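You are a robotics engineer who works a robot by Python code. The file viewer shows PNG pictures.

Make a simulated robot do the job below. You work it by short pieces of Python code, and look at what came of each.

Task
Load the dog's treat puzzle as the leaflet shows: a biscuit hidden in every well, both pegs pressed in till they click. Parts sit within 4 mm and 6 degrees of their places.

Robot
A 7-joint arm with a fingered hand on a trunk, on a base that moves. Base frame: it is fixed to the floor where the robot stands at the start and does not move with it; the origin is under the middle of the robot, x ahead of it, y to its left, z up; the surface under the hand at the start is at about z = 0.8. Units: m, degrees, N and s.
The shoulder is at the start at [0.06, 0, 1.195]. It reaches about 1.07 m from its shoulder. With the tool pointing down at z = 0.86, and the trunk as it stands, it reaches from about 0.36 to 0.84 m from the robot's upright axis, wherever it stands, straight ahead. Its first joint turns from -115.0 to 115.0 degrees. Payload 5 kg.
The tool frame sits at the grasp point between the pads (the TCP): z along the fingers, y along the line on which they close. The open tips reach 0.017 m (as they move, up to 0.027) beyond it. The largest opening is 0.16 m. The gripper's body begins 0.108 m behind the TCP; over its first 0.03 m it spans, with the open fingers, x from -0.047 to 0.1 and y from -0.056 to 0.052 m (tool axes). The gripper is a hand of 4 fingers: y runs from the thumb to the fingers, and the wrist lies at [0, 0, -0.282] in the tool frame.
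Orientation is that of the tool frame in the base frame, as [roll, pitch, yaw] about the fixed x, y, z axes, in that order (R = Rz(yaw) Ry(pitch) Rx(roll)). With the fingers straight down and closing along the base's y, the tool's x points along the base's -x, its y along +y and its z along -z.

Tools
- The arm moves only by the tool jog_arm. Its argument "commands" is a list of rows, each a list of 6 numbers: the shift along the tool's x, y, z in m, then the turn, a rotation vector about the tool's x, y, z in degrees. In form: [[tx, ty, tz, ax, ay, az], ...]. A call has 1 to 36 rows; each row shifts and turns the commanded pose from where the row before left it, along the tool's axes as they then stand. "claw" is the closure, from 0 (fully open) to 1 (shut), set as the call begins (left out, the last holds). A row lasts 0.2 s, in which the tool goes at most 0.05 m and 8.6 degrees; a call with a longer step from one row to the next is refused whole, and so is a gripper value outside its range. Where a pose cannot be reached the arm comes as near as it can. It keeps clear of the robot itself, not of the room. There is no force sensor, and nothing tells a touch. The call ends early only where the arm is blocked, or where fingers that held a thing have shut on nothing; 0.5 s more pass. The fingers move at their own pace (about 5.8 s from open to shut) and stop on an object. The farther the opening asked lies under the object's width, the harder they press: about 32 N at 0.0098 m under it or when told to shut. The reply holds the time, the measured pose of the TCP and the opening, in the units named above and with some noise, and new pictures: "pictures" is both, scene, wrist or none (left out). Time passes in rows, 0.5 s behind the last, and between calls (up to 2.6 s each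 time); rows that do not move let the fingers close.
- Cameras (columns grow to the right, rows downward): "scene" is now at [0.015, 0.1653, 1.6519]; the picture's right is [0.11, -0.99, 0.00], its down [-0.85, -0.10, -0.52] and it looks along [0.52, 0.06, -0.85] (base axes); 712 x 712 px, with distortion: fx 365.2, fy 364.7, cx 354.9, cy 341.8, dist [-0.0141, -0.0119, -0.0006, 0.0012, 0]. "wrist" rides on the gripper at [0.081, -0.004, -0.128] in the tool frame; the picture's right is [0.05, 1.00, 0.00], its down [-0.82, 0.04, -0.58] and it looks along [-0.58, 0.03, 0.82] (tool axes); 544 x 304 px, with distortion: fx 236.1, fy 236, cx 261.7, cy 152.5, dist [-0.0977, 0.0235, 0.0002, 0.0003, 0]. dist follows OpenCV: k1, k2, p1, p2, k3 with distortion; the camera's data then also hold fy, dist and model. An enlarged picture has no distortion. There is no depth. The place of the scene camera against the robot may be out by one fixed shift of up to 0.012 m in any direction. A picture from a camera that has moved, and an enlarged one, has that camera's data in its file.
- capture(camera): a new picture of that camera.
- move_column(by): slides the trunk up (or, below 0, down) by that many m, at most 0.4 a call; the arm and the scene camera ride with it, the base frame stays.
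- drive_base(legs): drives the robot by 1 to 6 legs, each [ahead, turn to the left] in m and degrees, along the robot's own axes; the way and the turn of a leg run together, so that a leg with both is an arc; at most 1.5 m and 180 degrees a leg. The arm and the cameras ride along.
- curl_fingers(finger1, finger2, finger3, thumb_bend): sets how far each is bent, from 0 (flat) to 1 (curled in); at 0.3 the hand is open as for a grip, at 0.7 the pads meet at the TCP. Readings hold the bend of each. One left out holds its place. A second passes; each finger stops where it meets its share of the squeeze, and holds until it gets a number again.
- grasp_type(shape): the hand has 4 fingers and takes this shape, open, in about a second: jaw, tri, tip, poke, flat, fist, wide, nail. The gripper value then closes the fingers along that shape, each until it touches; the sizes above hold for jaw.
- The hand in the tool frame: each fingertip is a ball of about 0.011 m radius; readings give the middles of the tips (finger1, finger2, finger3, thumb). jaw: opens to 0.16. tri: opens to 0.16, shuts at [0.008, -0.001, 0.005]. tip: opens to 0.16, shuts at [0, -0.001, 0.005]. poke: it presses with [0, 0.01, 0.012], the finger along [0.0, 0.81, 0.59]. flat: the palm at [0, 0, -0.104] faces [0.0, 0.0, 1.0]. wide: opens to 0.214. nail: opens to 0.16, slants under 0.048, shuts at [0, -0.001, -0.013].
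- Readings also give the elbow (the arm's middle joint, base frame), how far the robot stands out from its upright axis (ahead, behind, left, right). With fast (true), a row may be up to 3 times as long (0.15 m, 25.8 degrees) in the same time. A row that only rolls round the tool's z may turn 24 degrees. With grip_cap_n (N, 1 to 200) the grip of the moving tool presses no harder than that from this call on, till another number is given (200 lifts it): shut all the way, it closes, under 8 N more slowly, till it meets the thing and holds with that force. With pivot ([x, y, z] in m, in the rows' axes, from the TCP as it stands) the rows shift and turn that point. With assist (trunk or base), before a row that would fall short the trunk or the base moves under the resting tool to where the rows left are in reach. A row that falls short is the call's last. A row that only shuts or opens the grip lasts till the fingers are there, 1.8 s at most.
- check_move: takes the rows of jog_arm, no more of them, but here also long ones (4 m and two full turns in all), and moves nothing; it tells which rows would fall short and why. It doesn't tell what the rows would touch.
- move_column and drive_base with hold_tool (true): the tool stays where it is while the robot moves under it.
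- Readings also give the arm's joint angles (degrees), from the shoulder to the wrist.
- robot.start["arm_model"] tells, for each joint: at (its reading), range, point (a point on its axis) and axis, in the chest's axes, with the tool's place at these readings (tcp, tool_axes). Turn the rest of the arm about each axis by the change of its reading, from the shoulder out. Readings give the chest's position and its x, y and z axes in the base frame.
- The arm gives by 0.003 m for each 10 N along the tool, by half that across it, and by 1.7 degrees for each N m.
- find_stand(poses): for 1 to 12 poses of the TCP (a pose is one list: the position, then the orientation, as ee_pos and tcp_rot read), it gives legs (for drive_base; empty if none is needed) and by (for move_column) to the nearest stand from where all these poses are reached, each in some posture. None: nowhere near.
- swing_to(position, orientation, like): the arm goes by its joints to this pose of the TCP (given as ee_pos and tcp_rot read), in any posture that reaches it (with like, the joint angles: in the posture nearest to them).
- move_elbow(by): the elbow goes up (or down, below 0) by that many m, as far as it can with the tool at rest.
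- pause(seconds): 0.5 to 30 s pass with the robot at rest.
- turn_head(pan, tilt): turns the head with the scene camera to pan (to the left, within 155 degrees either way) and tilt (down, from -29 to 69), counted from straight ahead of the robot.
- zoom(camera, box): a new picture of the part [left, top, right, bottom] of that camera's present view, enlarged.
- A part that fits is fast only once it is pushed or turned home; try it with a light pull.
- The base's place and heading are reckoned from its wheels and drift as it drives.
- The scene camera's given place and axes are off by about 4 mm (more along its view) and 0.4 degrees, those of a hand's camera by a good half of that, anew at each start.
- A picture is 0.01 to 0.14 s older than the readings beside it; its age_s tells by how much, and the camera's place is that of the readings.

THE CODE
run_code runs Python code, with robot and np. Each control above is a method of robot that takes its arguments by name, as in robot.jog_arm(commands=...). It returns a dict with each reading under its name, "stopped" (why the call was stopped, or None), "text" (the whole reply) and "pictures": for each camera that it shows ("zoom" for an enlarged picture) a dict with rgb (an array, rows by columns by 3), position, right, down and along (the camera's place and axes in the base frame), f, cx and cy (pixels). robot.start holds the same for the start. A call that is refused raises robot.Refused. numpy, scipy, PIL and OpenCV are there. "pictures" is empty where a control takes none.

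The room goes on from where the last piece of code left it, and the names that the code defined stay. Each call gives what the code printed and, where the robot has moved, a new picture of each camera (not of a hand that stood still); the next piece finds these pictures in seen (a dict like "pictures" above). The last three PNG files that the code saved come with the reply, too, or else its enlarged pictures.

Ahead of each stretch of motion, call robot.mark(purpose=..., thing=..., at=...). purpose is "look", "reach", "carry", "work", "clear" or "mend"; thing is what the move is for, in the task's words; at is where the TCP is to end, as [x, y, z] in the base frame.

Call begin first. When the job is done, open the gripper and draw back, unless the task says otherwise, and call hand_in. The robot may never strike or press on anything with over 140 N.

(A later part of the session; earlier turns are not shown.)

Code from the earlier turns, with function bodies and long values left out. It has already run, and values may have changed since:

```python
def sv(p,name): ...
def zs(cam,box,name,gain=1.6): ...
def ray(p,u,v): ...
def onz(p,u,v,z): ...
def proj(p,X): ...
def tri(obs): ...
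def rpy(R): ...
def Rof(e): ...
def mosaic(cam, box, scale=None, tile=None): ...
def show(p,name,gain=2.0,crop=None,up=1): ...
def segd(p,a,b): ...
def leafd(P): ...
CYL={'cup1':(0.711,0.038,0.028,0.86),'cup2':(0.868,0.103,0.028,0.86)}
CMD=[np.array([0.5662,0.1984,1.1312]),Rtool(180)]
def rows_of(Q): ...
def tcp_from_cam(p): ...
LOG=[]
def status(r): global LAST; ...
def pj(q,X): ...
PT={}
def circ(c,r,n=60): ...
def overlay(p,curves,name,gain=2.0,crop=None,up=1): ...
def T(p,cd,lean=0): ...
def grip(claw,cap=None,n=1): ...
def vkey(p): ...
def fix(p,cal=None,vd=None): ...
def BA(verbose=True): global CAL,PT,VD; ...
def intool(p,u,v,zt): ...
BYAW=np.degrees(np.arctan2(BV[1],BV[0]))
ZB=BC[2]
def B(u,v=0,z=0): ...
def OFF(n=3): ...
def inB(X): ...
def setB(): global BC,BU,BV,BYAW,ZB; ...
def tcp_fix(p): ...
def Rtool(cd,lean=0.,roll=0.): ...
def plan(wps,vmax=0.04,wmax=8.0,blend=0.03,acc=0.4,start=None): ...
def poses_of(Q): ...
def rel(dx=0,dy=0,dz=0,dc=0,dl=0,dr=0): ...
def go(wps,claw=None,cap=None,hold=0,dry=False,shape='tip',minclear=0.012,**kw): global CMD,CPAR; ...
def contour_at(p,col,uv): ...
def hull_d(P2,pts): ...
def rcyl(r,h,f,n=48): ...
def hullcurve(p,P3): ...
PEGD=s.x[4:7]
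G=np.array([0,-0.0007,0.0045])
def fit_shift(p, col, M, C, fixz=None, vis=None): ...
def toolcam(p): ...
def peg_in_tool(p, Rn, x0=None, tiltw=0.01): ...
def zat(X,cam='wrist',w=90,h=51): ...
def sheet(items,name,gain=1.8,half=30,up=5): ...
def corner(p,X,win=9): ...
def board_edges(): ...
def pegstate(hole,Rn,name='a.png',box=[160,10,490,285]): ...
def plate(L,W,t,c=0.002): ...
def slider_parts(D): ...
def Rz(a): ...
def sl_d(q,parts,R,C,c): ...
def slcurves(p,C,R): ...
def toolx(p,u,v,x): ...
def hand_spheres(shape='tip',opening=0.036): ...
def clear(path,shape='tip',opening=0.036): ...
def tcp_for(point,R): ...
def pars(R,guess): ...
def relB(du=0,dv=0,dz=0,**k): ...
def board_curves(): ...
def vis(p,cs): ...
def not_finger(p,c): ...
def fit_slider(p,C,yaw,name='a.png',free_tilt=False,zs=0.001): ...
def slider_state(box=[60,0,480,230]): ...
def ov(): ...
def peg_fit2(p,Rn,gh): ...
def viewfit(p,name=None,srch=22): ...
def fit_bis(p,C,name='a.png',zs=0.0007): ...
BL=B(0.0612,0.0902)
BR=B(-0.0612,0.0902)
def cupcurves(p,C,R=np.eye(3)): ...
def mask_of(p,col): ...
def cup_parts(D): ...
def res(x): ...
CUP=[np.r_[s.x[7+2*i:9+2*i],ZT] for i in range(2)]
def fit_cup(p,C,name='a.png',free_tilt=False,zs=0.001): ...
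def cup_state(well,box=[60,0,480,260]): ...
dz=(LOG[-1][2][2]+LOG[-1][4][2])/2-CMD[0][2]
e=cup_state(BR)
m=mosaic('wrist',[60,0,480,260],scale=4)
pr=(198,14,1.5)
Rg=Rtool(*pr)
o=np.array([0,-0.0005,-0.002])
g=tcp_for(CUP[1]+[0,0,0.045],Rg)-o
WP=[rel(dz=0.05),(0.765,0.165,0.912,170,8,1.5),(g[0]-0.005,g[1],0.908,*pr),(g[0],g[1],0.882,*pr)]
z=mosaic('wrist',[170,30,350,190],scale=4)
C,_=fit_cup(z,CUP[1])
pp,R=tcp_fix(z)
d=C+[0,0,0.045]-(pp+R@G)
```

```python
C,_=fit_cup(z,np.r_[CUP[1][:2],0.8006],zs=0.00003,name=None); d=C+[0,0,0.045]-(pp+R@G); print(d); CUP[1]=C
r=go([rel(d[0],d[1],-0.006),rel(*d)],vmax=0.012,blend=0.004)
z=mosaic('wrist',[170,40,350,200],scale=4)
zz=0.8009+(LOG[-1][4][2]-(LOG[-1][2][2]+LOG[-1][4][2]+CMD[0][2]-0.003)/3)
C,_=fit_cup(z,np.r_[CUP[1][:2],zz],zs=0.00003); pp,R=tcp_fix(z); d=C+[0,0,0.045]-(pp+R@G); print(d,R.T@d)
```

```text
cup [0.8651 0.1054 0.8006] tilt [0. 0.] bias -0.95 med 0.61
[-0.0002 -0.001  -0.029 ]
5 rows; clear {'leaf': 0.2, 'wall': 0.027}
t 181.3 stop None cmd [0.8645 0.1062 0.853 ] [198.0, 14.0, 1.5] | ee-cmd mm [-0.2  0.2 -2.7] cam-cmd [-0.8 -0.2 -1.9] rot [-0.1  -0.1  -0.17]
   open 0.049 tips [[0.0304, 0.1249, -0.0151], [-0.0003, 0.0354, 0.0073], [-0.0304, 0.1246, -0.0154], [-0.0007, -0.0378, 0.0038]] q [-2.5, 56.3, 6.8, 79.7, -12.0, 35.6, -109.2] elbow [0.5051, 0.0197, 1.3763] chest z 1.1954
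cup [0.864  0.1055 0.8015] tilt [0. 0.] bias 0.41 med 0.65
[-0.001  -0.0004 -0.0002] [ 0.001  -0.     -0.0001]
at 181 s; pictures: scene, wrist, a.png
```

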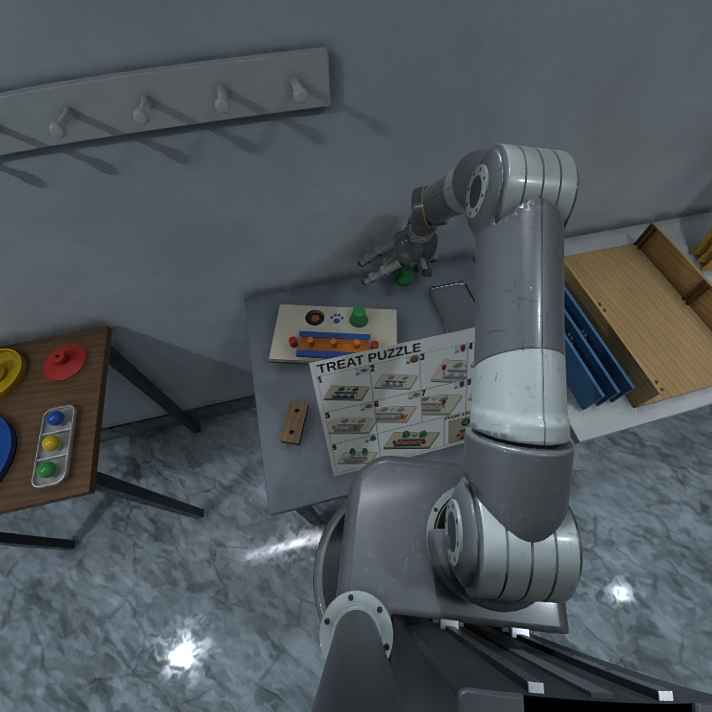

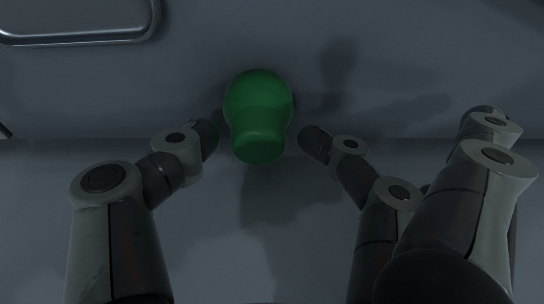

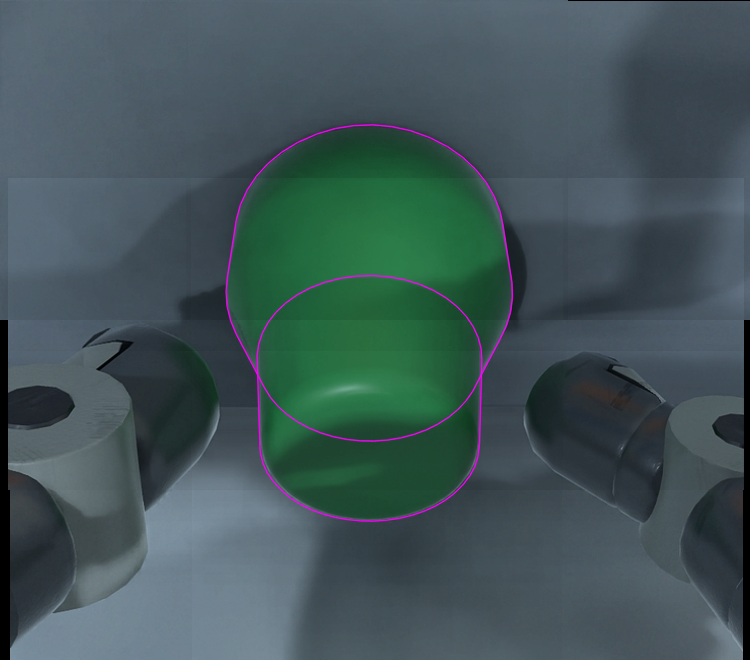

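```python
r=go([rel(-0.0005,-0.0002,0)],claw=1,cap=14,hold=4)
assert 0.026<r['opening']<0.038
z=mosaic('wrist',[170,40,350,200],scale=4); pp,R=tcp_fix(z)
C,Rc=fit_cup(z,pp+R@G-[0,0,0.0452],free_tilt=True,zs=0.0001,name='b.png'); CC=R.T@(C-pp); CR=R.T@Rc; print(CC,R.T@(C+Rc@[0,0,0.045]-pp))
assert Rc[2,2]>np.cos(np.radians(3))
del CYL['cup2'],CYL['cup2b']; IGN={'board'}
pr=(190,14,1.5); o=np.array([0.0009,0.0,-0.0028]); g=BL+[0,0,0.006]-Rtool(*pr)@CC-o
robot.mark(purpose='carry',thing='cup',at=[float(v) for v in g-[0,0,0.022]])
r=go([rel(-0.003,0,0.06),(0.775,0.255,0.915,194,14,1.5),(g[0],g[1],0.908,*pr),(*g,*pr)],acc=0.25,blend=0.02,hold=1,vmax=0.035)
def cup_state(well,box=[60,0,480,260]):
    m=mosaic('wrist',box,scale=4); viewfit(m)
    z=mosaic('wrist',[170,40,350,200],scale=4); pp,R=tcp_fix(z)
    C,Rc=fit_cup(z,pp+R@CC,free_tilt=True,name=None,zs=0.0001); print('cup - well mm',(C-well)*1e3,'in tool',R.T@(C-pp))
    overlay(z,cupcurves(z,C,Rc)+[circ(well,0.027)],'a.png',1.8); return C-well
e=cup_state(BL)
```

```text
1 rows; clear {'leaf': 0.199, 'wall': 0.028}
t 183.4 stop None cmd [0.864 0.106 0.853] [198.0, 14.0, 1.5] | ee-cmd mm [-0.1  0.1 -3.8] cam-cmd [-0.8 -0.6 -2.6] rot [-0.22 -0.12 -0.21]
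   open 0.031 tips [[0.0302, 0.099, 0.0018], [0.0006, 0.0247, 0.0062], [-0.0306, 0.0963, 0.0042], [-0.0004, -0.029, 0.0041]] q [-2.5, 56.3, 6.8, 79.9, -12.0, 35.5, -109.1] elbow [0.5051, 0.0197, 1.3763] chest z 1.1954
cup [0.8659 0.1051 0.8008] tilt [ 0.86 -2.06] bias -1.92 med 0.38
[ 0.0096 -0.0022  0.0487] [ 0.0004 -0.0014  0.0046]
15 rows; clear {'leaf': 0.114, 'wall': 0.028, 'cupR': 0.047}
t 186.9 stop None cmd [0.679  0.3461 0.883 ] [190.0, 14.0, 1.5] | ee-cmd mm [-0.1 -1.1 -3. ] cam-cmd [-0.8 -0.4 -2.7] rot [0.11 0.2  0.04]
   open 0.031 tips [[0.0302, 0.099, 0.0018], [0.0006, 0.0247, 0.0062], [-0.0306, 0.0949, 0.0034], [-0.0004, -0.029, 0.0041]] q [-40.5, 43.7, -6.5, 100.5, -7.0, 26.5, -70.3] elbow [0.39, 0.1909, 1.4488] chest z 1.1957
viewfit n 79 med 0.08 mm [ 1.74 -0.4   0.8 ] deg [0.2  0.04 0.17] tcp-cmd [ 0.79 -0.08 -1.91]
cup [0.6817 0.3458 0.8314] tilt [ 1.25 -1.28] bias -1.95 med 0.71
cup - well mm [-0.8108  0.2176  6.8654] in tool [ 0.0101 -0.0021  0.0486]
at 187 s; pictures: scene, wrist, b.png, a.png
```

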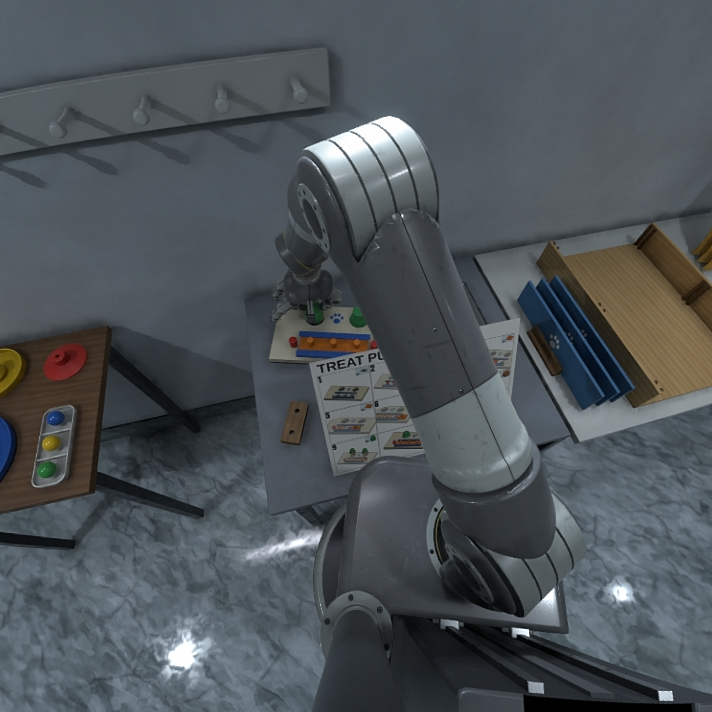

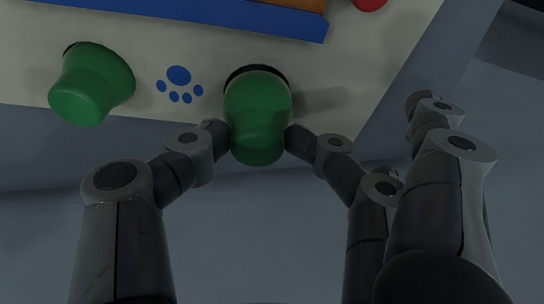

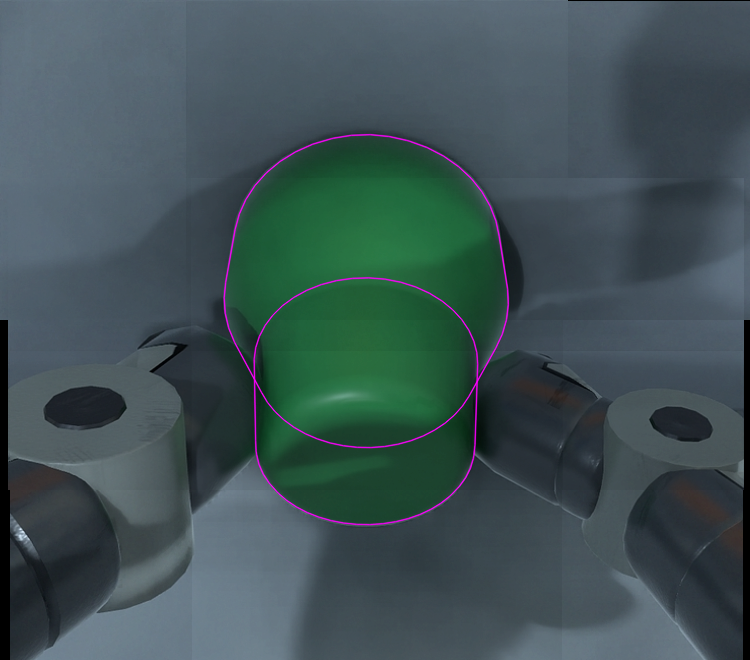

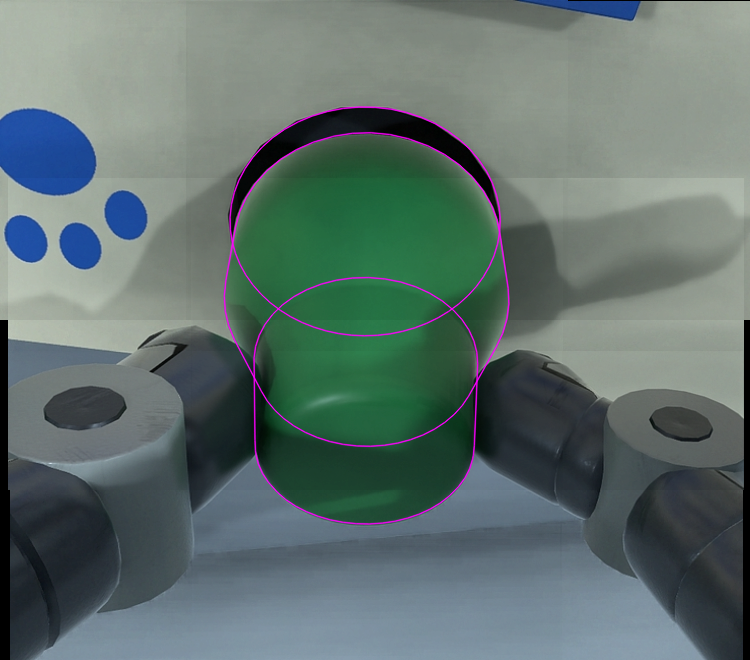

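```python
CC=np.array([0.0101,-0.0021,0.0486]); pr2=(190,13.2,0.8)
sh=CMD[1]@CC-Rtool(*pr2)@CC; p0=CMD[0]+sh-[e[0],e[1],0]
r=go([(*(p0-[0,0,0.003]),*pr2),(*(p0-[0,0,0.012]),*pr2)],vmax=0.005,blend=0.001)
dz=(LOG[-1][2][2]+LOG[-1][4][2])/2-CMD[0][2]; print(dz); assert dz<0.0
r=go([rel(0,0,-0.0112)],vmax=0.005)
m=mosaic('wrist',[20,0,480,200],scale=4); viewfit(m); pp,R=tcp_fix(m); print((pp+R@CC-BL)*1e3)
overlay(m,cupcurves(m,BL-[0,0,0.0157])+cupcurves(m,BR-[0,0,0.0157]),'a.png',1.8,crop=[0,200,1400,880])
```

```text
5 rows; clear {'leaf': 0.116, 'pegL': 0.048, 'cupR': 0.042}
t 188.1 stop None cmd [0.6804 0.3466 0.871 ] [190.0, 13.2, 0.8] | ee-cmd mm [ 0.  -0.1 -1.5] cam-cmd [-1.1 -1.4 -0.5] rot [-0.01  0.01  0.16]
   open 0.031 tips [[0.0302, 0.099, 0.0018], [0.0006, 0.0247, 0.0062], [-0.0306, 0.0949, 0.0034], [-0.0004, -0.029, 0.0041]] q [-41.0, 45.5, -6.8, 99.1, -7.5, 27.1, -69.9] elbow [0.3924, 0.1984, 1.443] chest z 1.1956
-0.0010078794694774462
5 rows; clear {'leaf': 0.114, 'pegL': 0.044, 'cupR': 0.039}
t 189.3 stop None cmd [0.6804 0.3466 0.8598] [190.0, 13.2, 0.8] | ee-cmd mm [-0.5 -1.9 -0.7] cam-cmd [ 0.5 -0.5 -0.2] rot [ 0.13 -0.1   0.19]
   open 0.031 tips [[0.0302, 0.099, 0.0018], [0.0006, 0.0247, 0.0062], [-0.0306, 0.0949, 0.0034], [-0.0004, -0.029, 0.0041]] q [-41.0, 46.6, -6.7, 98.9, -7.2, 26.0, -69.4] elbow [0.3981, 0.2016, 1.4321] chest z 1.1957
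viewfit n 78 med 0.05 mm [-0.16  0.8   0.02] deg [0.09 0.08 0.18] tcp-cmd [ 0.16  0.78 -0.27]
[ -0.4009   0.7606 -14.729 ]
at 189 s; pictures: scene, wrist, a.png
```

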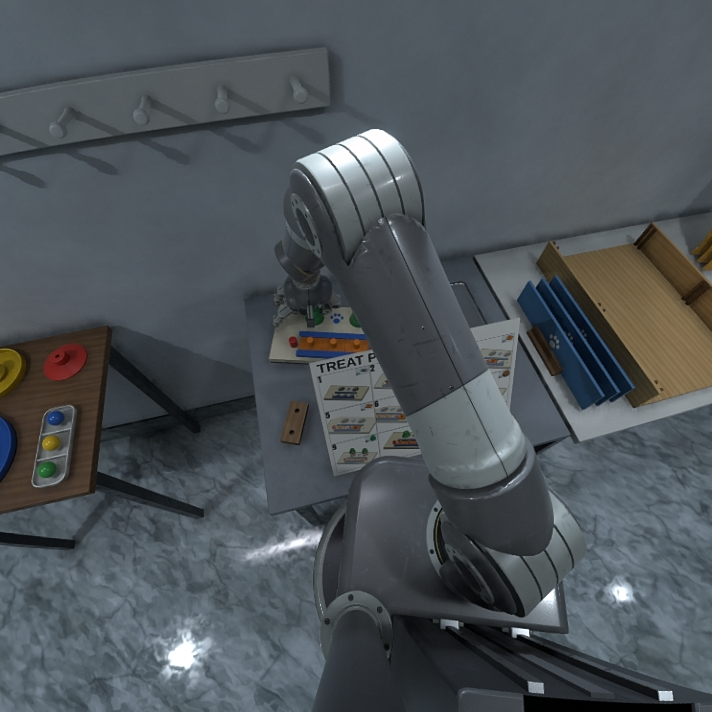

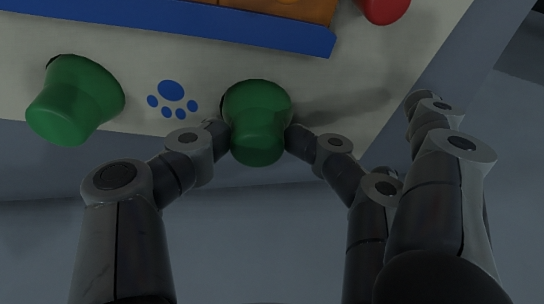

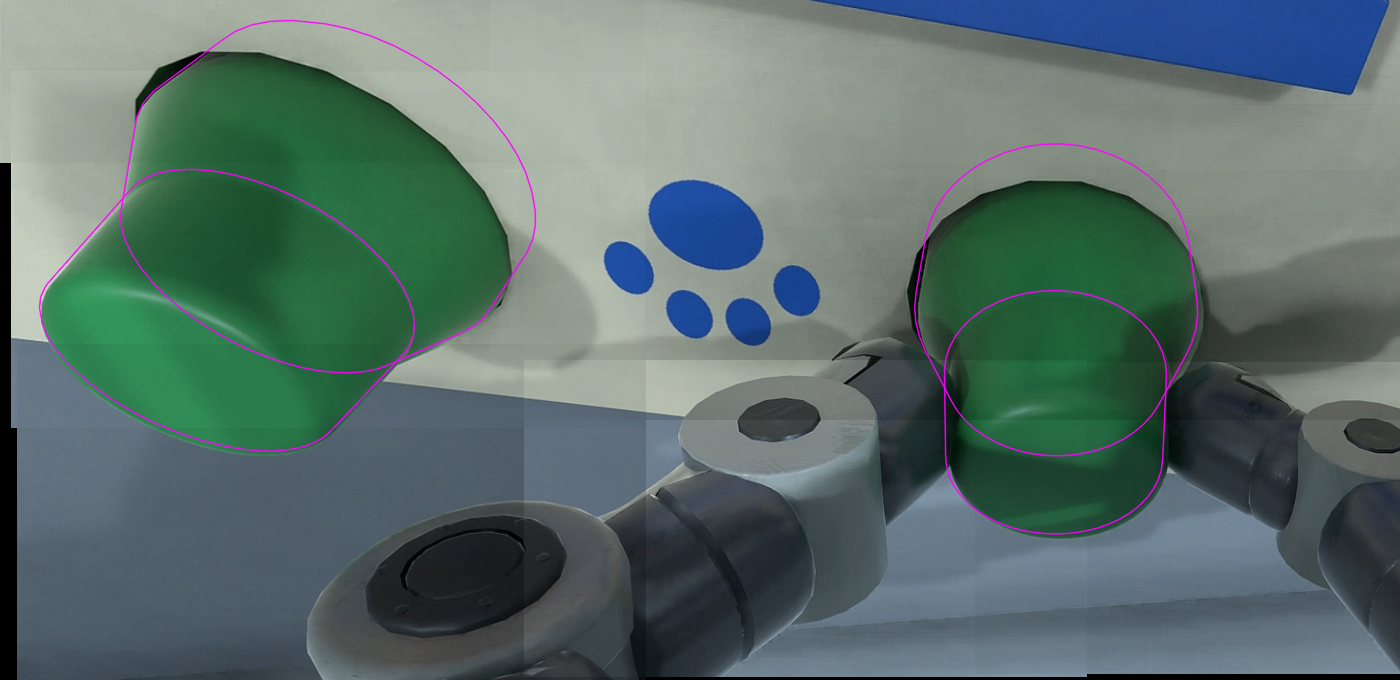

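```python
robot.mark(purpose='clear',thing='cup',at=[0.60,0.20,1.10])
r=grip(0.68,cap=200)
r=go([rel(dz=0.07),(0.65,0.28,1.03,186,5,0),(0.60,0.20,1.10,183,0,0)],acc=0.3,blend=0.03,claw=0,hold=8)
m=mosaic('wrist',[150,0,470,170],scale=5,tile=(108,61)); viewfit(m)
overlay(m,[hullcurve(m,rcyl(*PEGD)+PT[k]) for k in('hL','hR')]+[slcurves(m,B(u),Rz(BYAW+90))[1] for u in(0.061,0,-0.061)]+[cupcurves(m,w-[0,0,0.0155])[1] for w in(BL,BR)],'a.png',1.8)
sf=mosaic('scene',[245,255,535,500],scale=4,tile=(178,178)); show(sf,'b.png',1.8)
```

```text
t 190.8 stop None cmd [0.6804 0.3466 0.8598] [190.0, 13.2, 0.8] | ee-cmd mm [ 0.7  1.2 -2.9] cam-cmd [ 1.   0.6 -1.3] rot [ 0.05 -0.01  0.28]
   open 0.0505 tips [[0.0301, 0.1239, -0.0138], [-0.0001, 0.0357, 0.0074], [-0.0299, 0.1227, -0.0115], [-0.0004, -0.038, 0.004]] q [-41.0, 46.8, -6.7, 98.8, -7.2, 25.9, -69.4] elbow [0.3972, 0.2004, 1.429] chest z 1.1956
11 rows; clear {'leaf': 0.116, 'pegL': 0.048, 'cupR': 0.042}
t 194.8 stop None cmd [0.6 0.2 1.1] [183.0, 0.0, 0.0] | ee-cmd mm [-1.7  0.9 -2.4] cam-cmd [-1.2  0.7 -2. ] rot [ 0.1  -0.03  0.04]
   open 0.1602 tips [[0.0301, 0.1239, -0.0138], [-0.0004, 0.09, 0.006], [-0.0305, 0.1247, -0.0157], [0.0006, -0.0927, 0.0038]] q [-30.6, 14.0, -7.1, 109.3, -16.1, 66.6, -88.7] elbow [0.2762, 0.062, 1.5613] chest z 1.1956
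viewfit n 286 med 0.3 mm [ 1.97 -0.76  0.18] deg [0.08 0.01 0.1 ] tcp-cmd [ 0.78  0.28 -1.86]
b.png (986, 1168, 3)
at 195 s; pictures: scene, wrist, a.png, b.png
```

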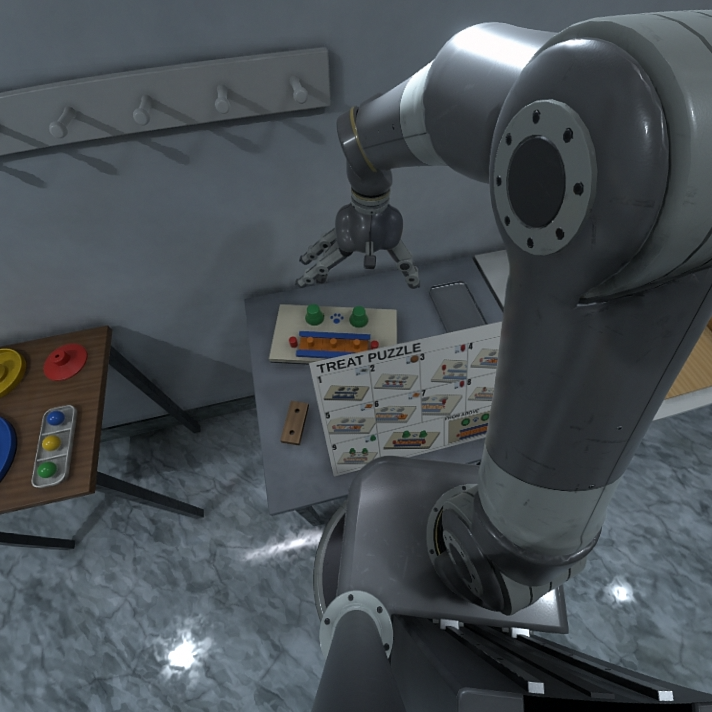

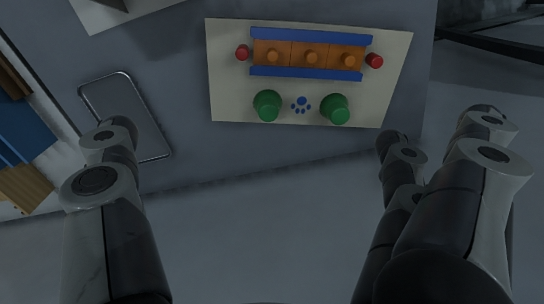

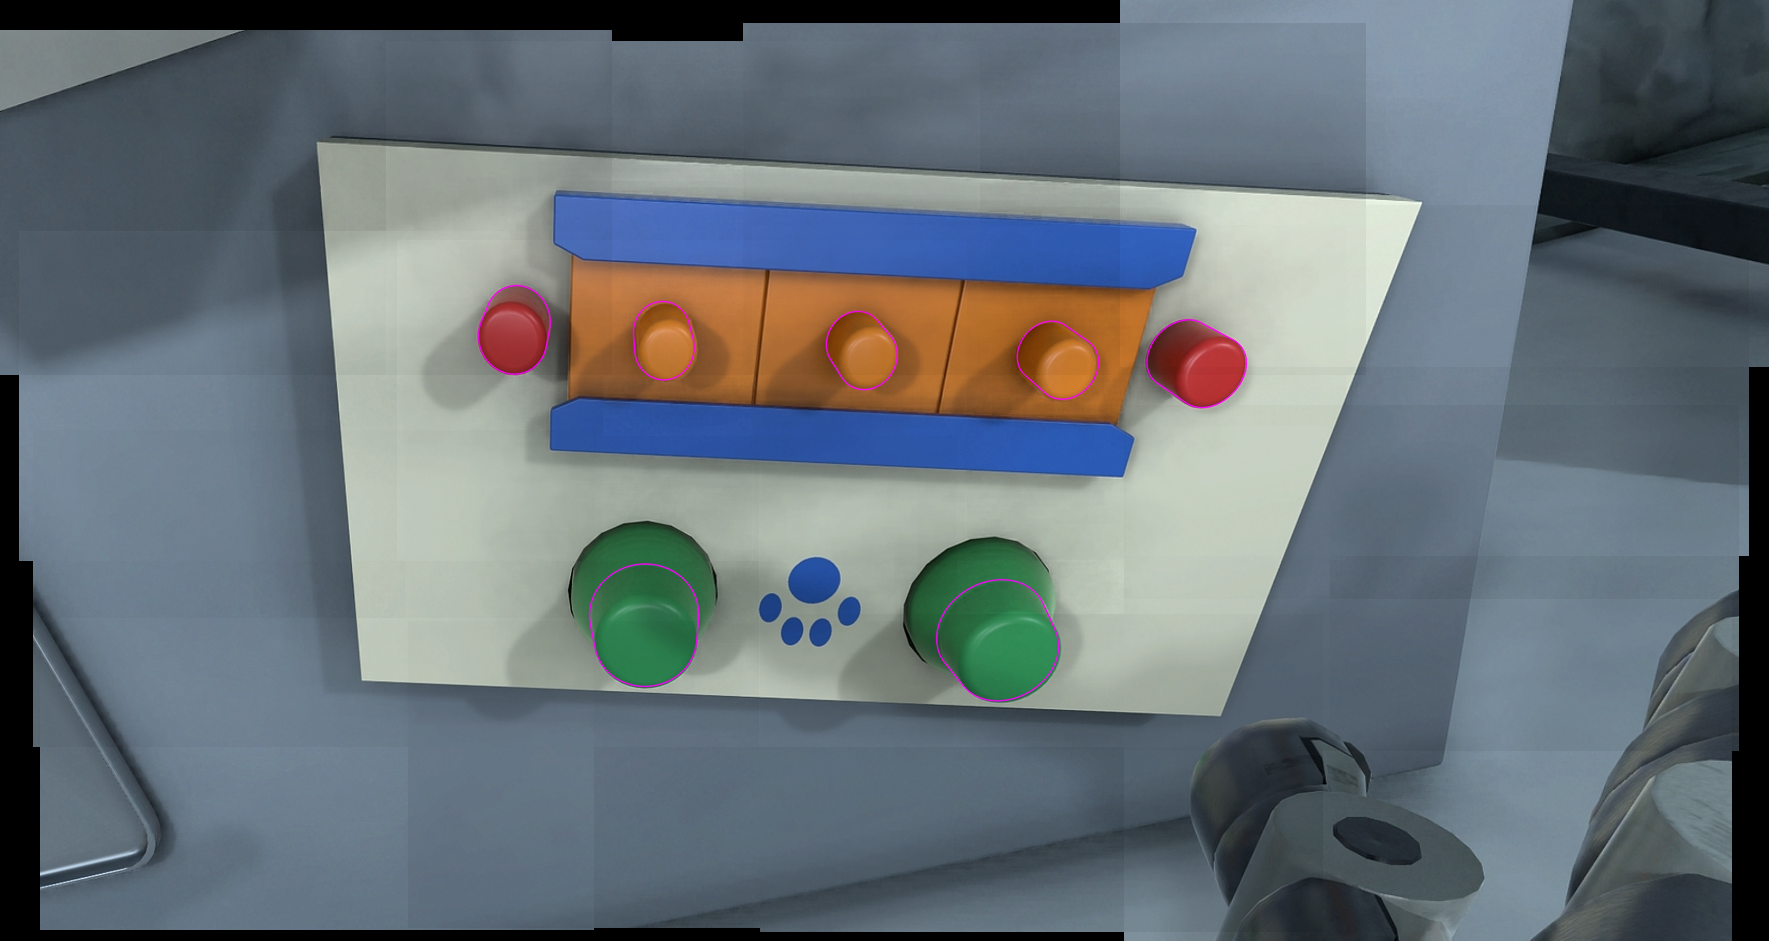

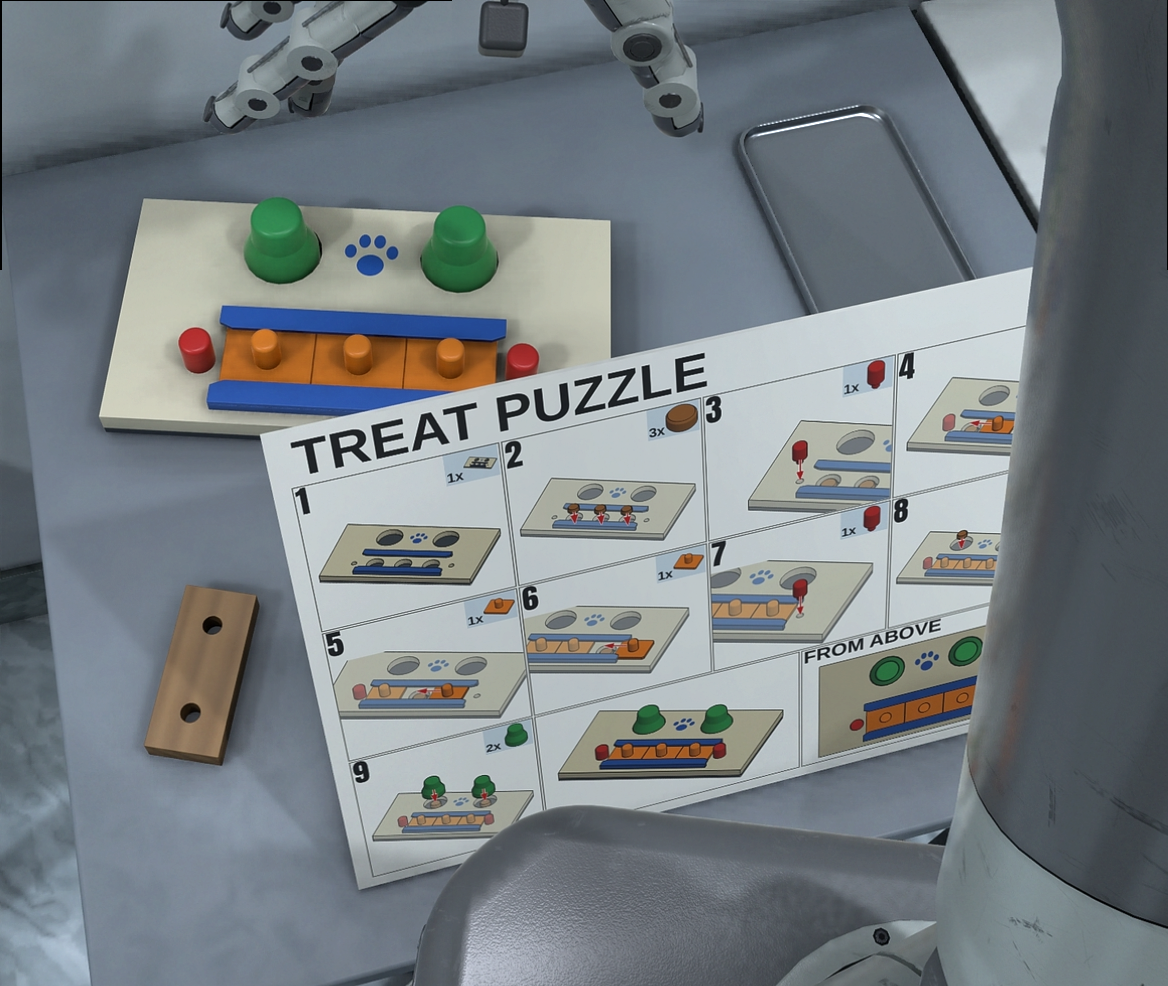

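Request:
hand_in()

```text
Handed in.
```

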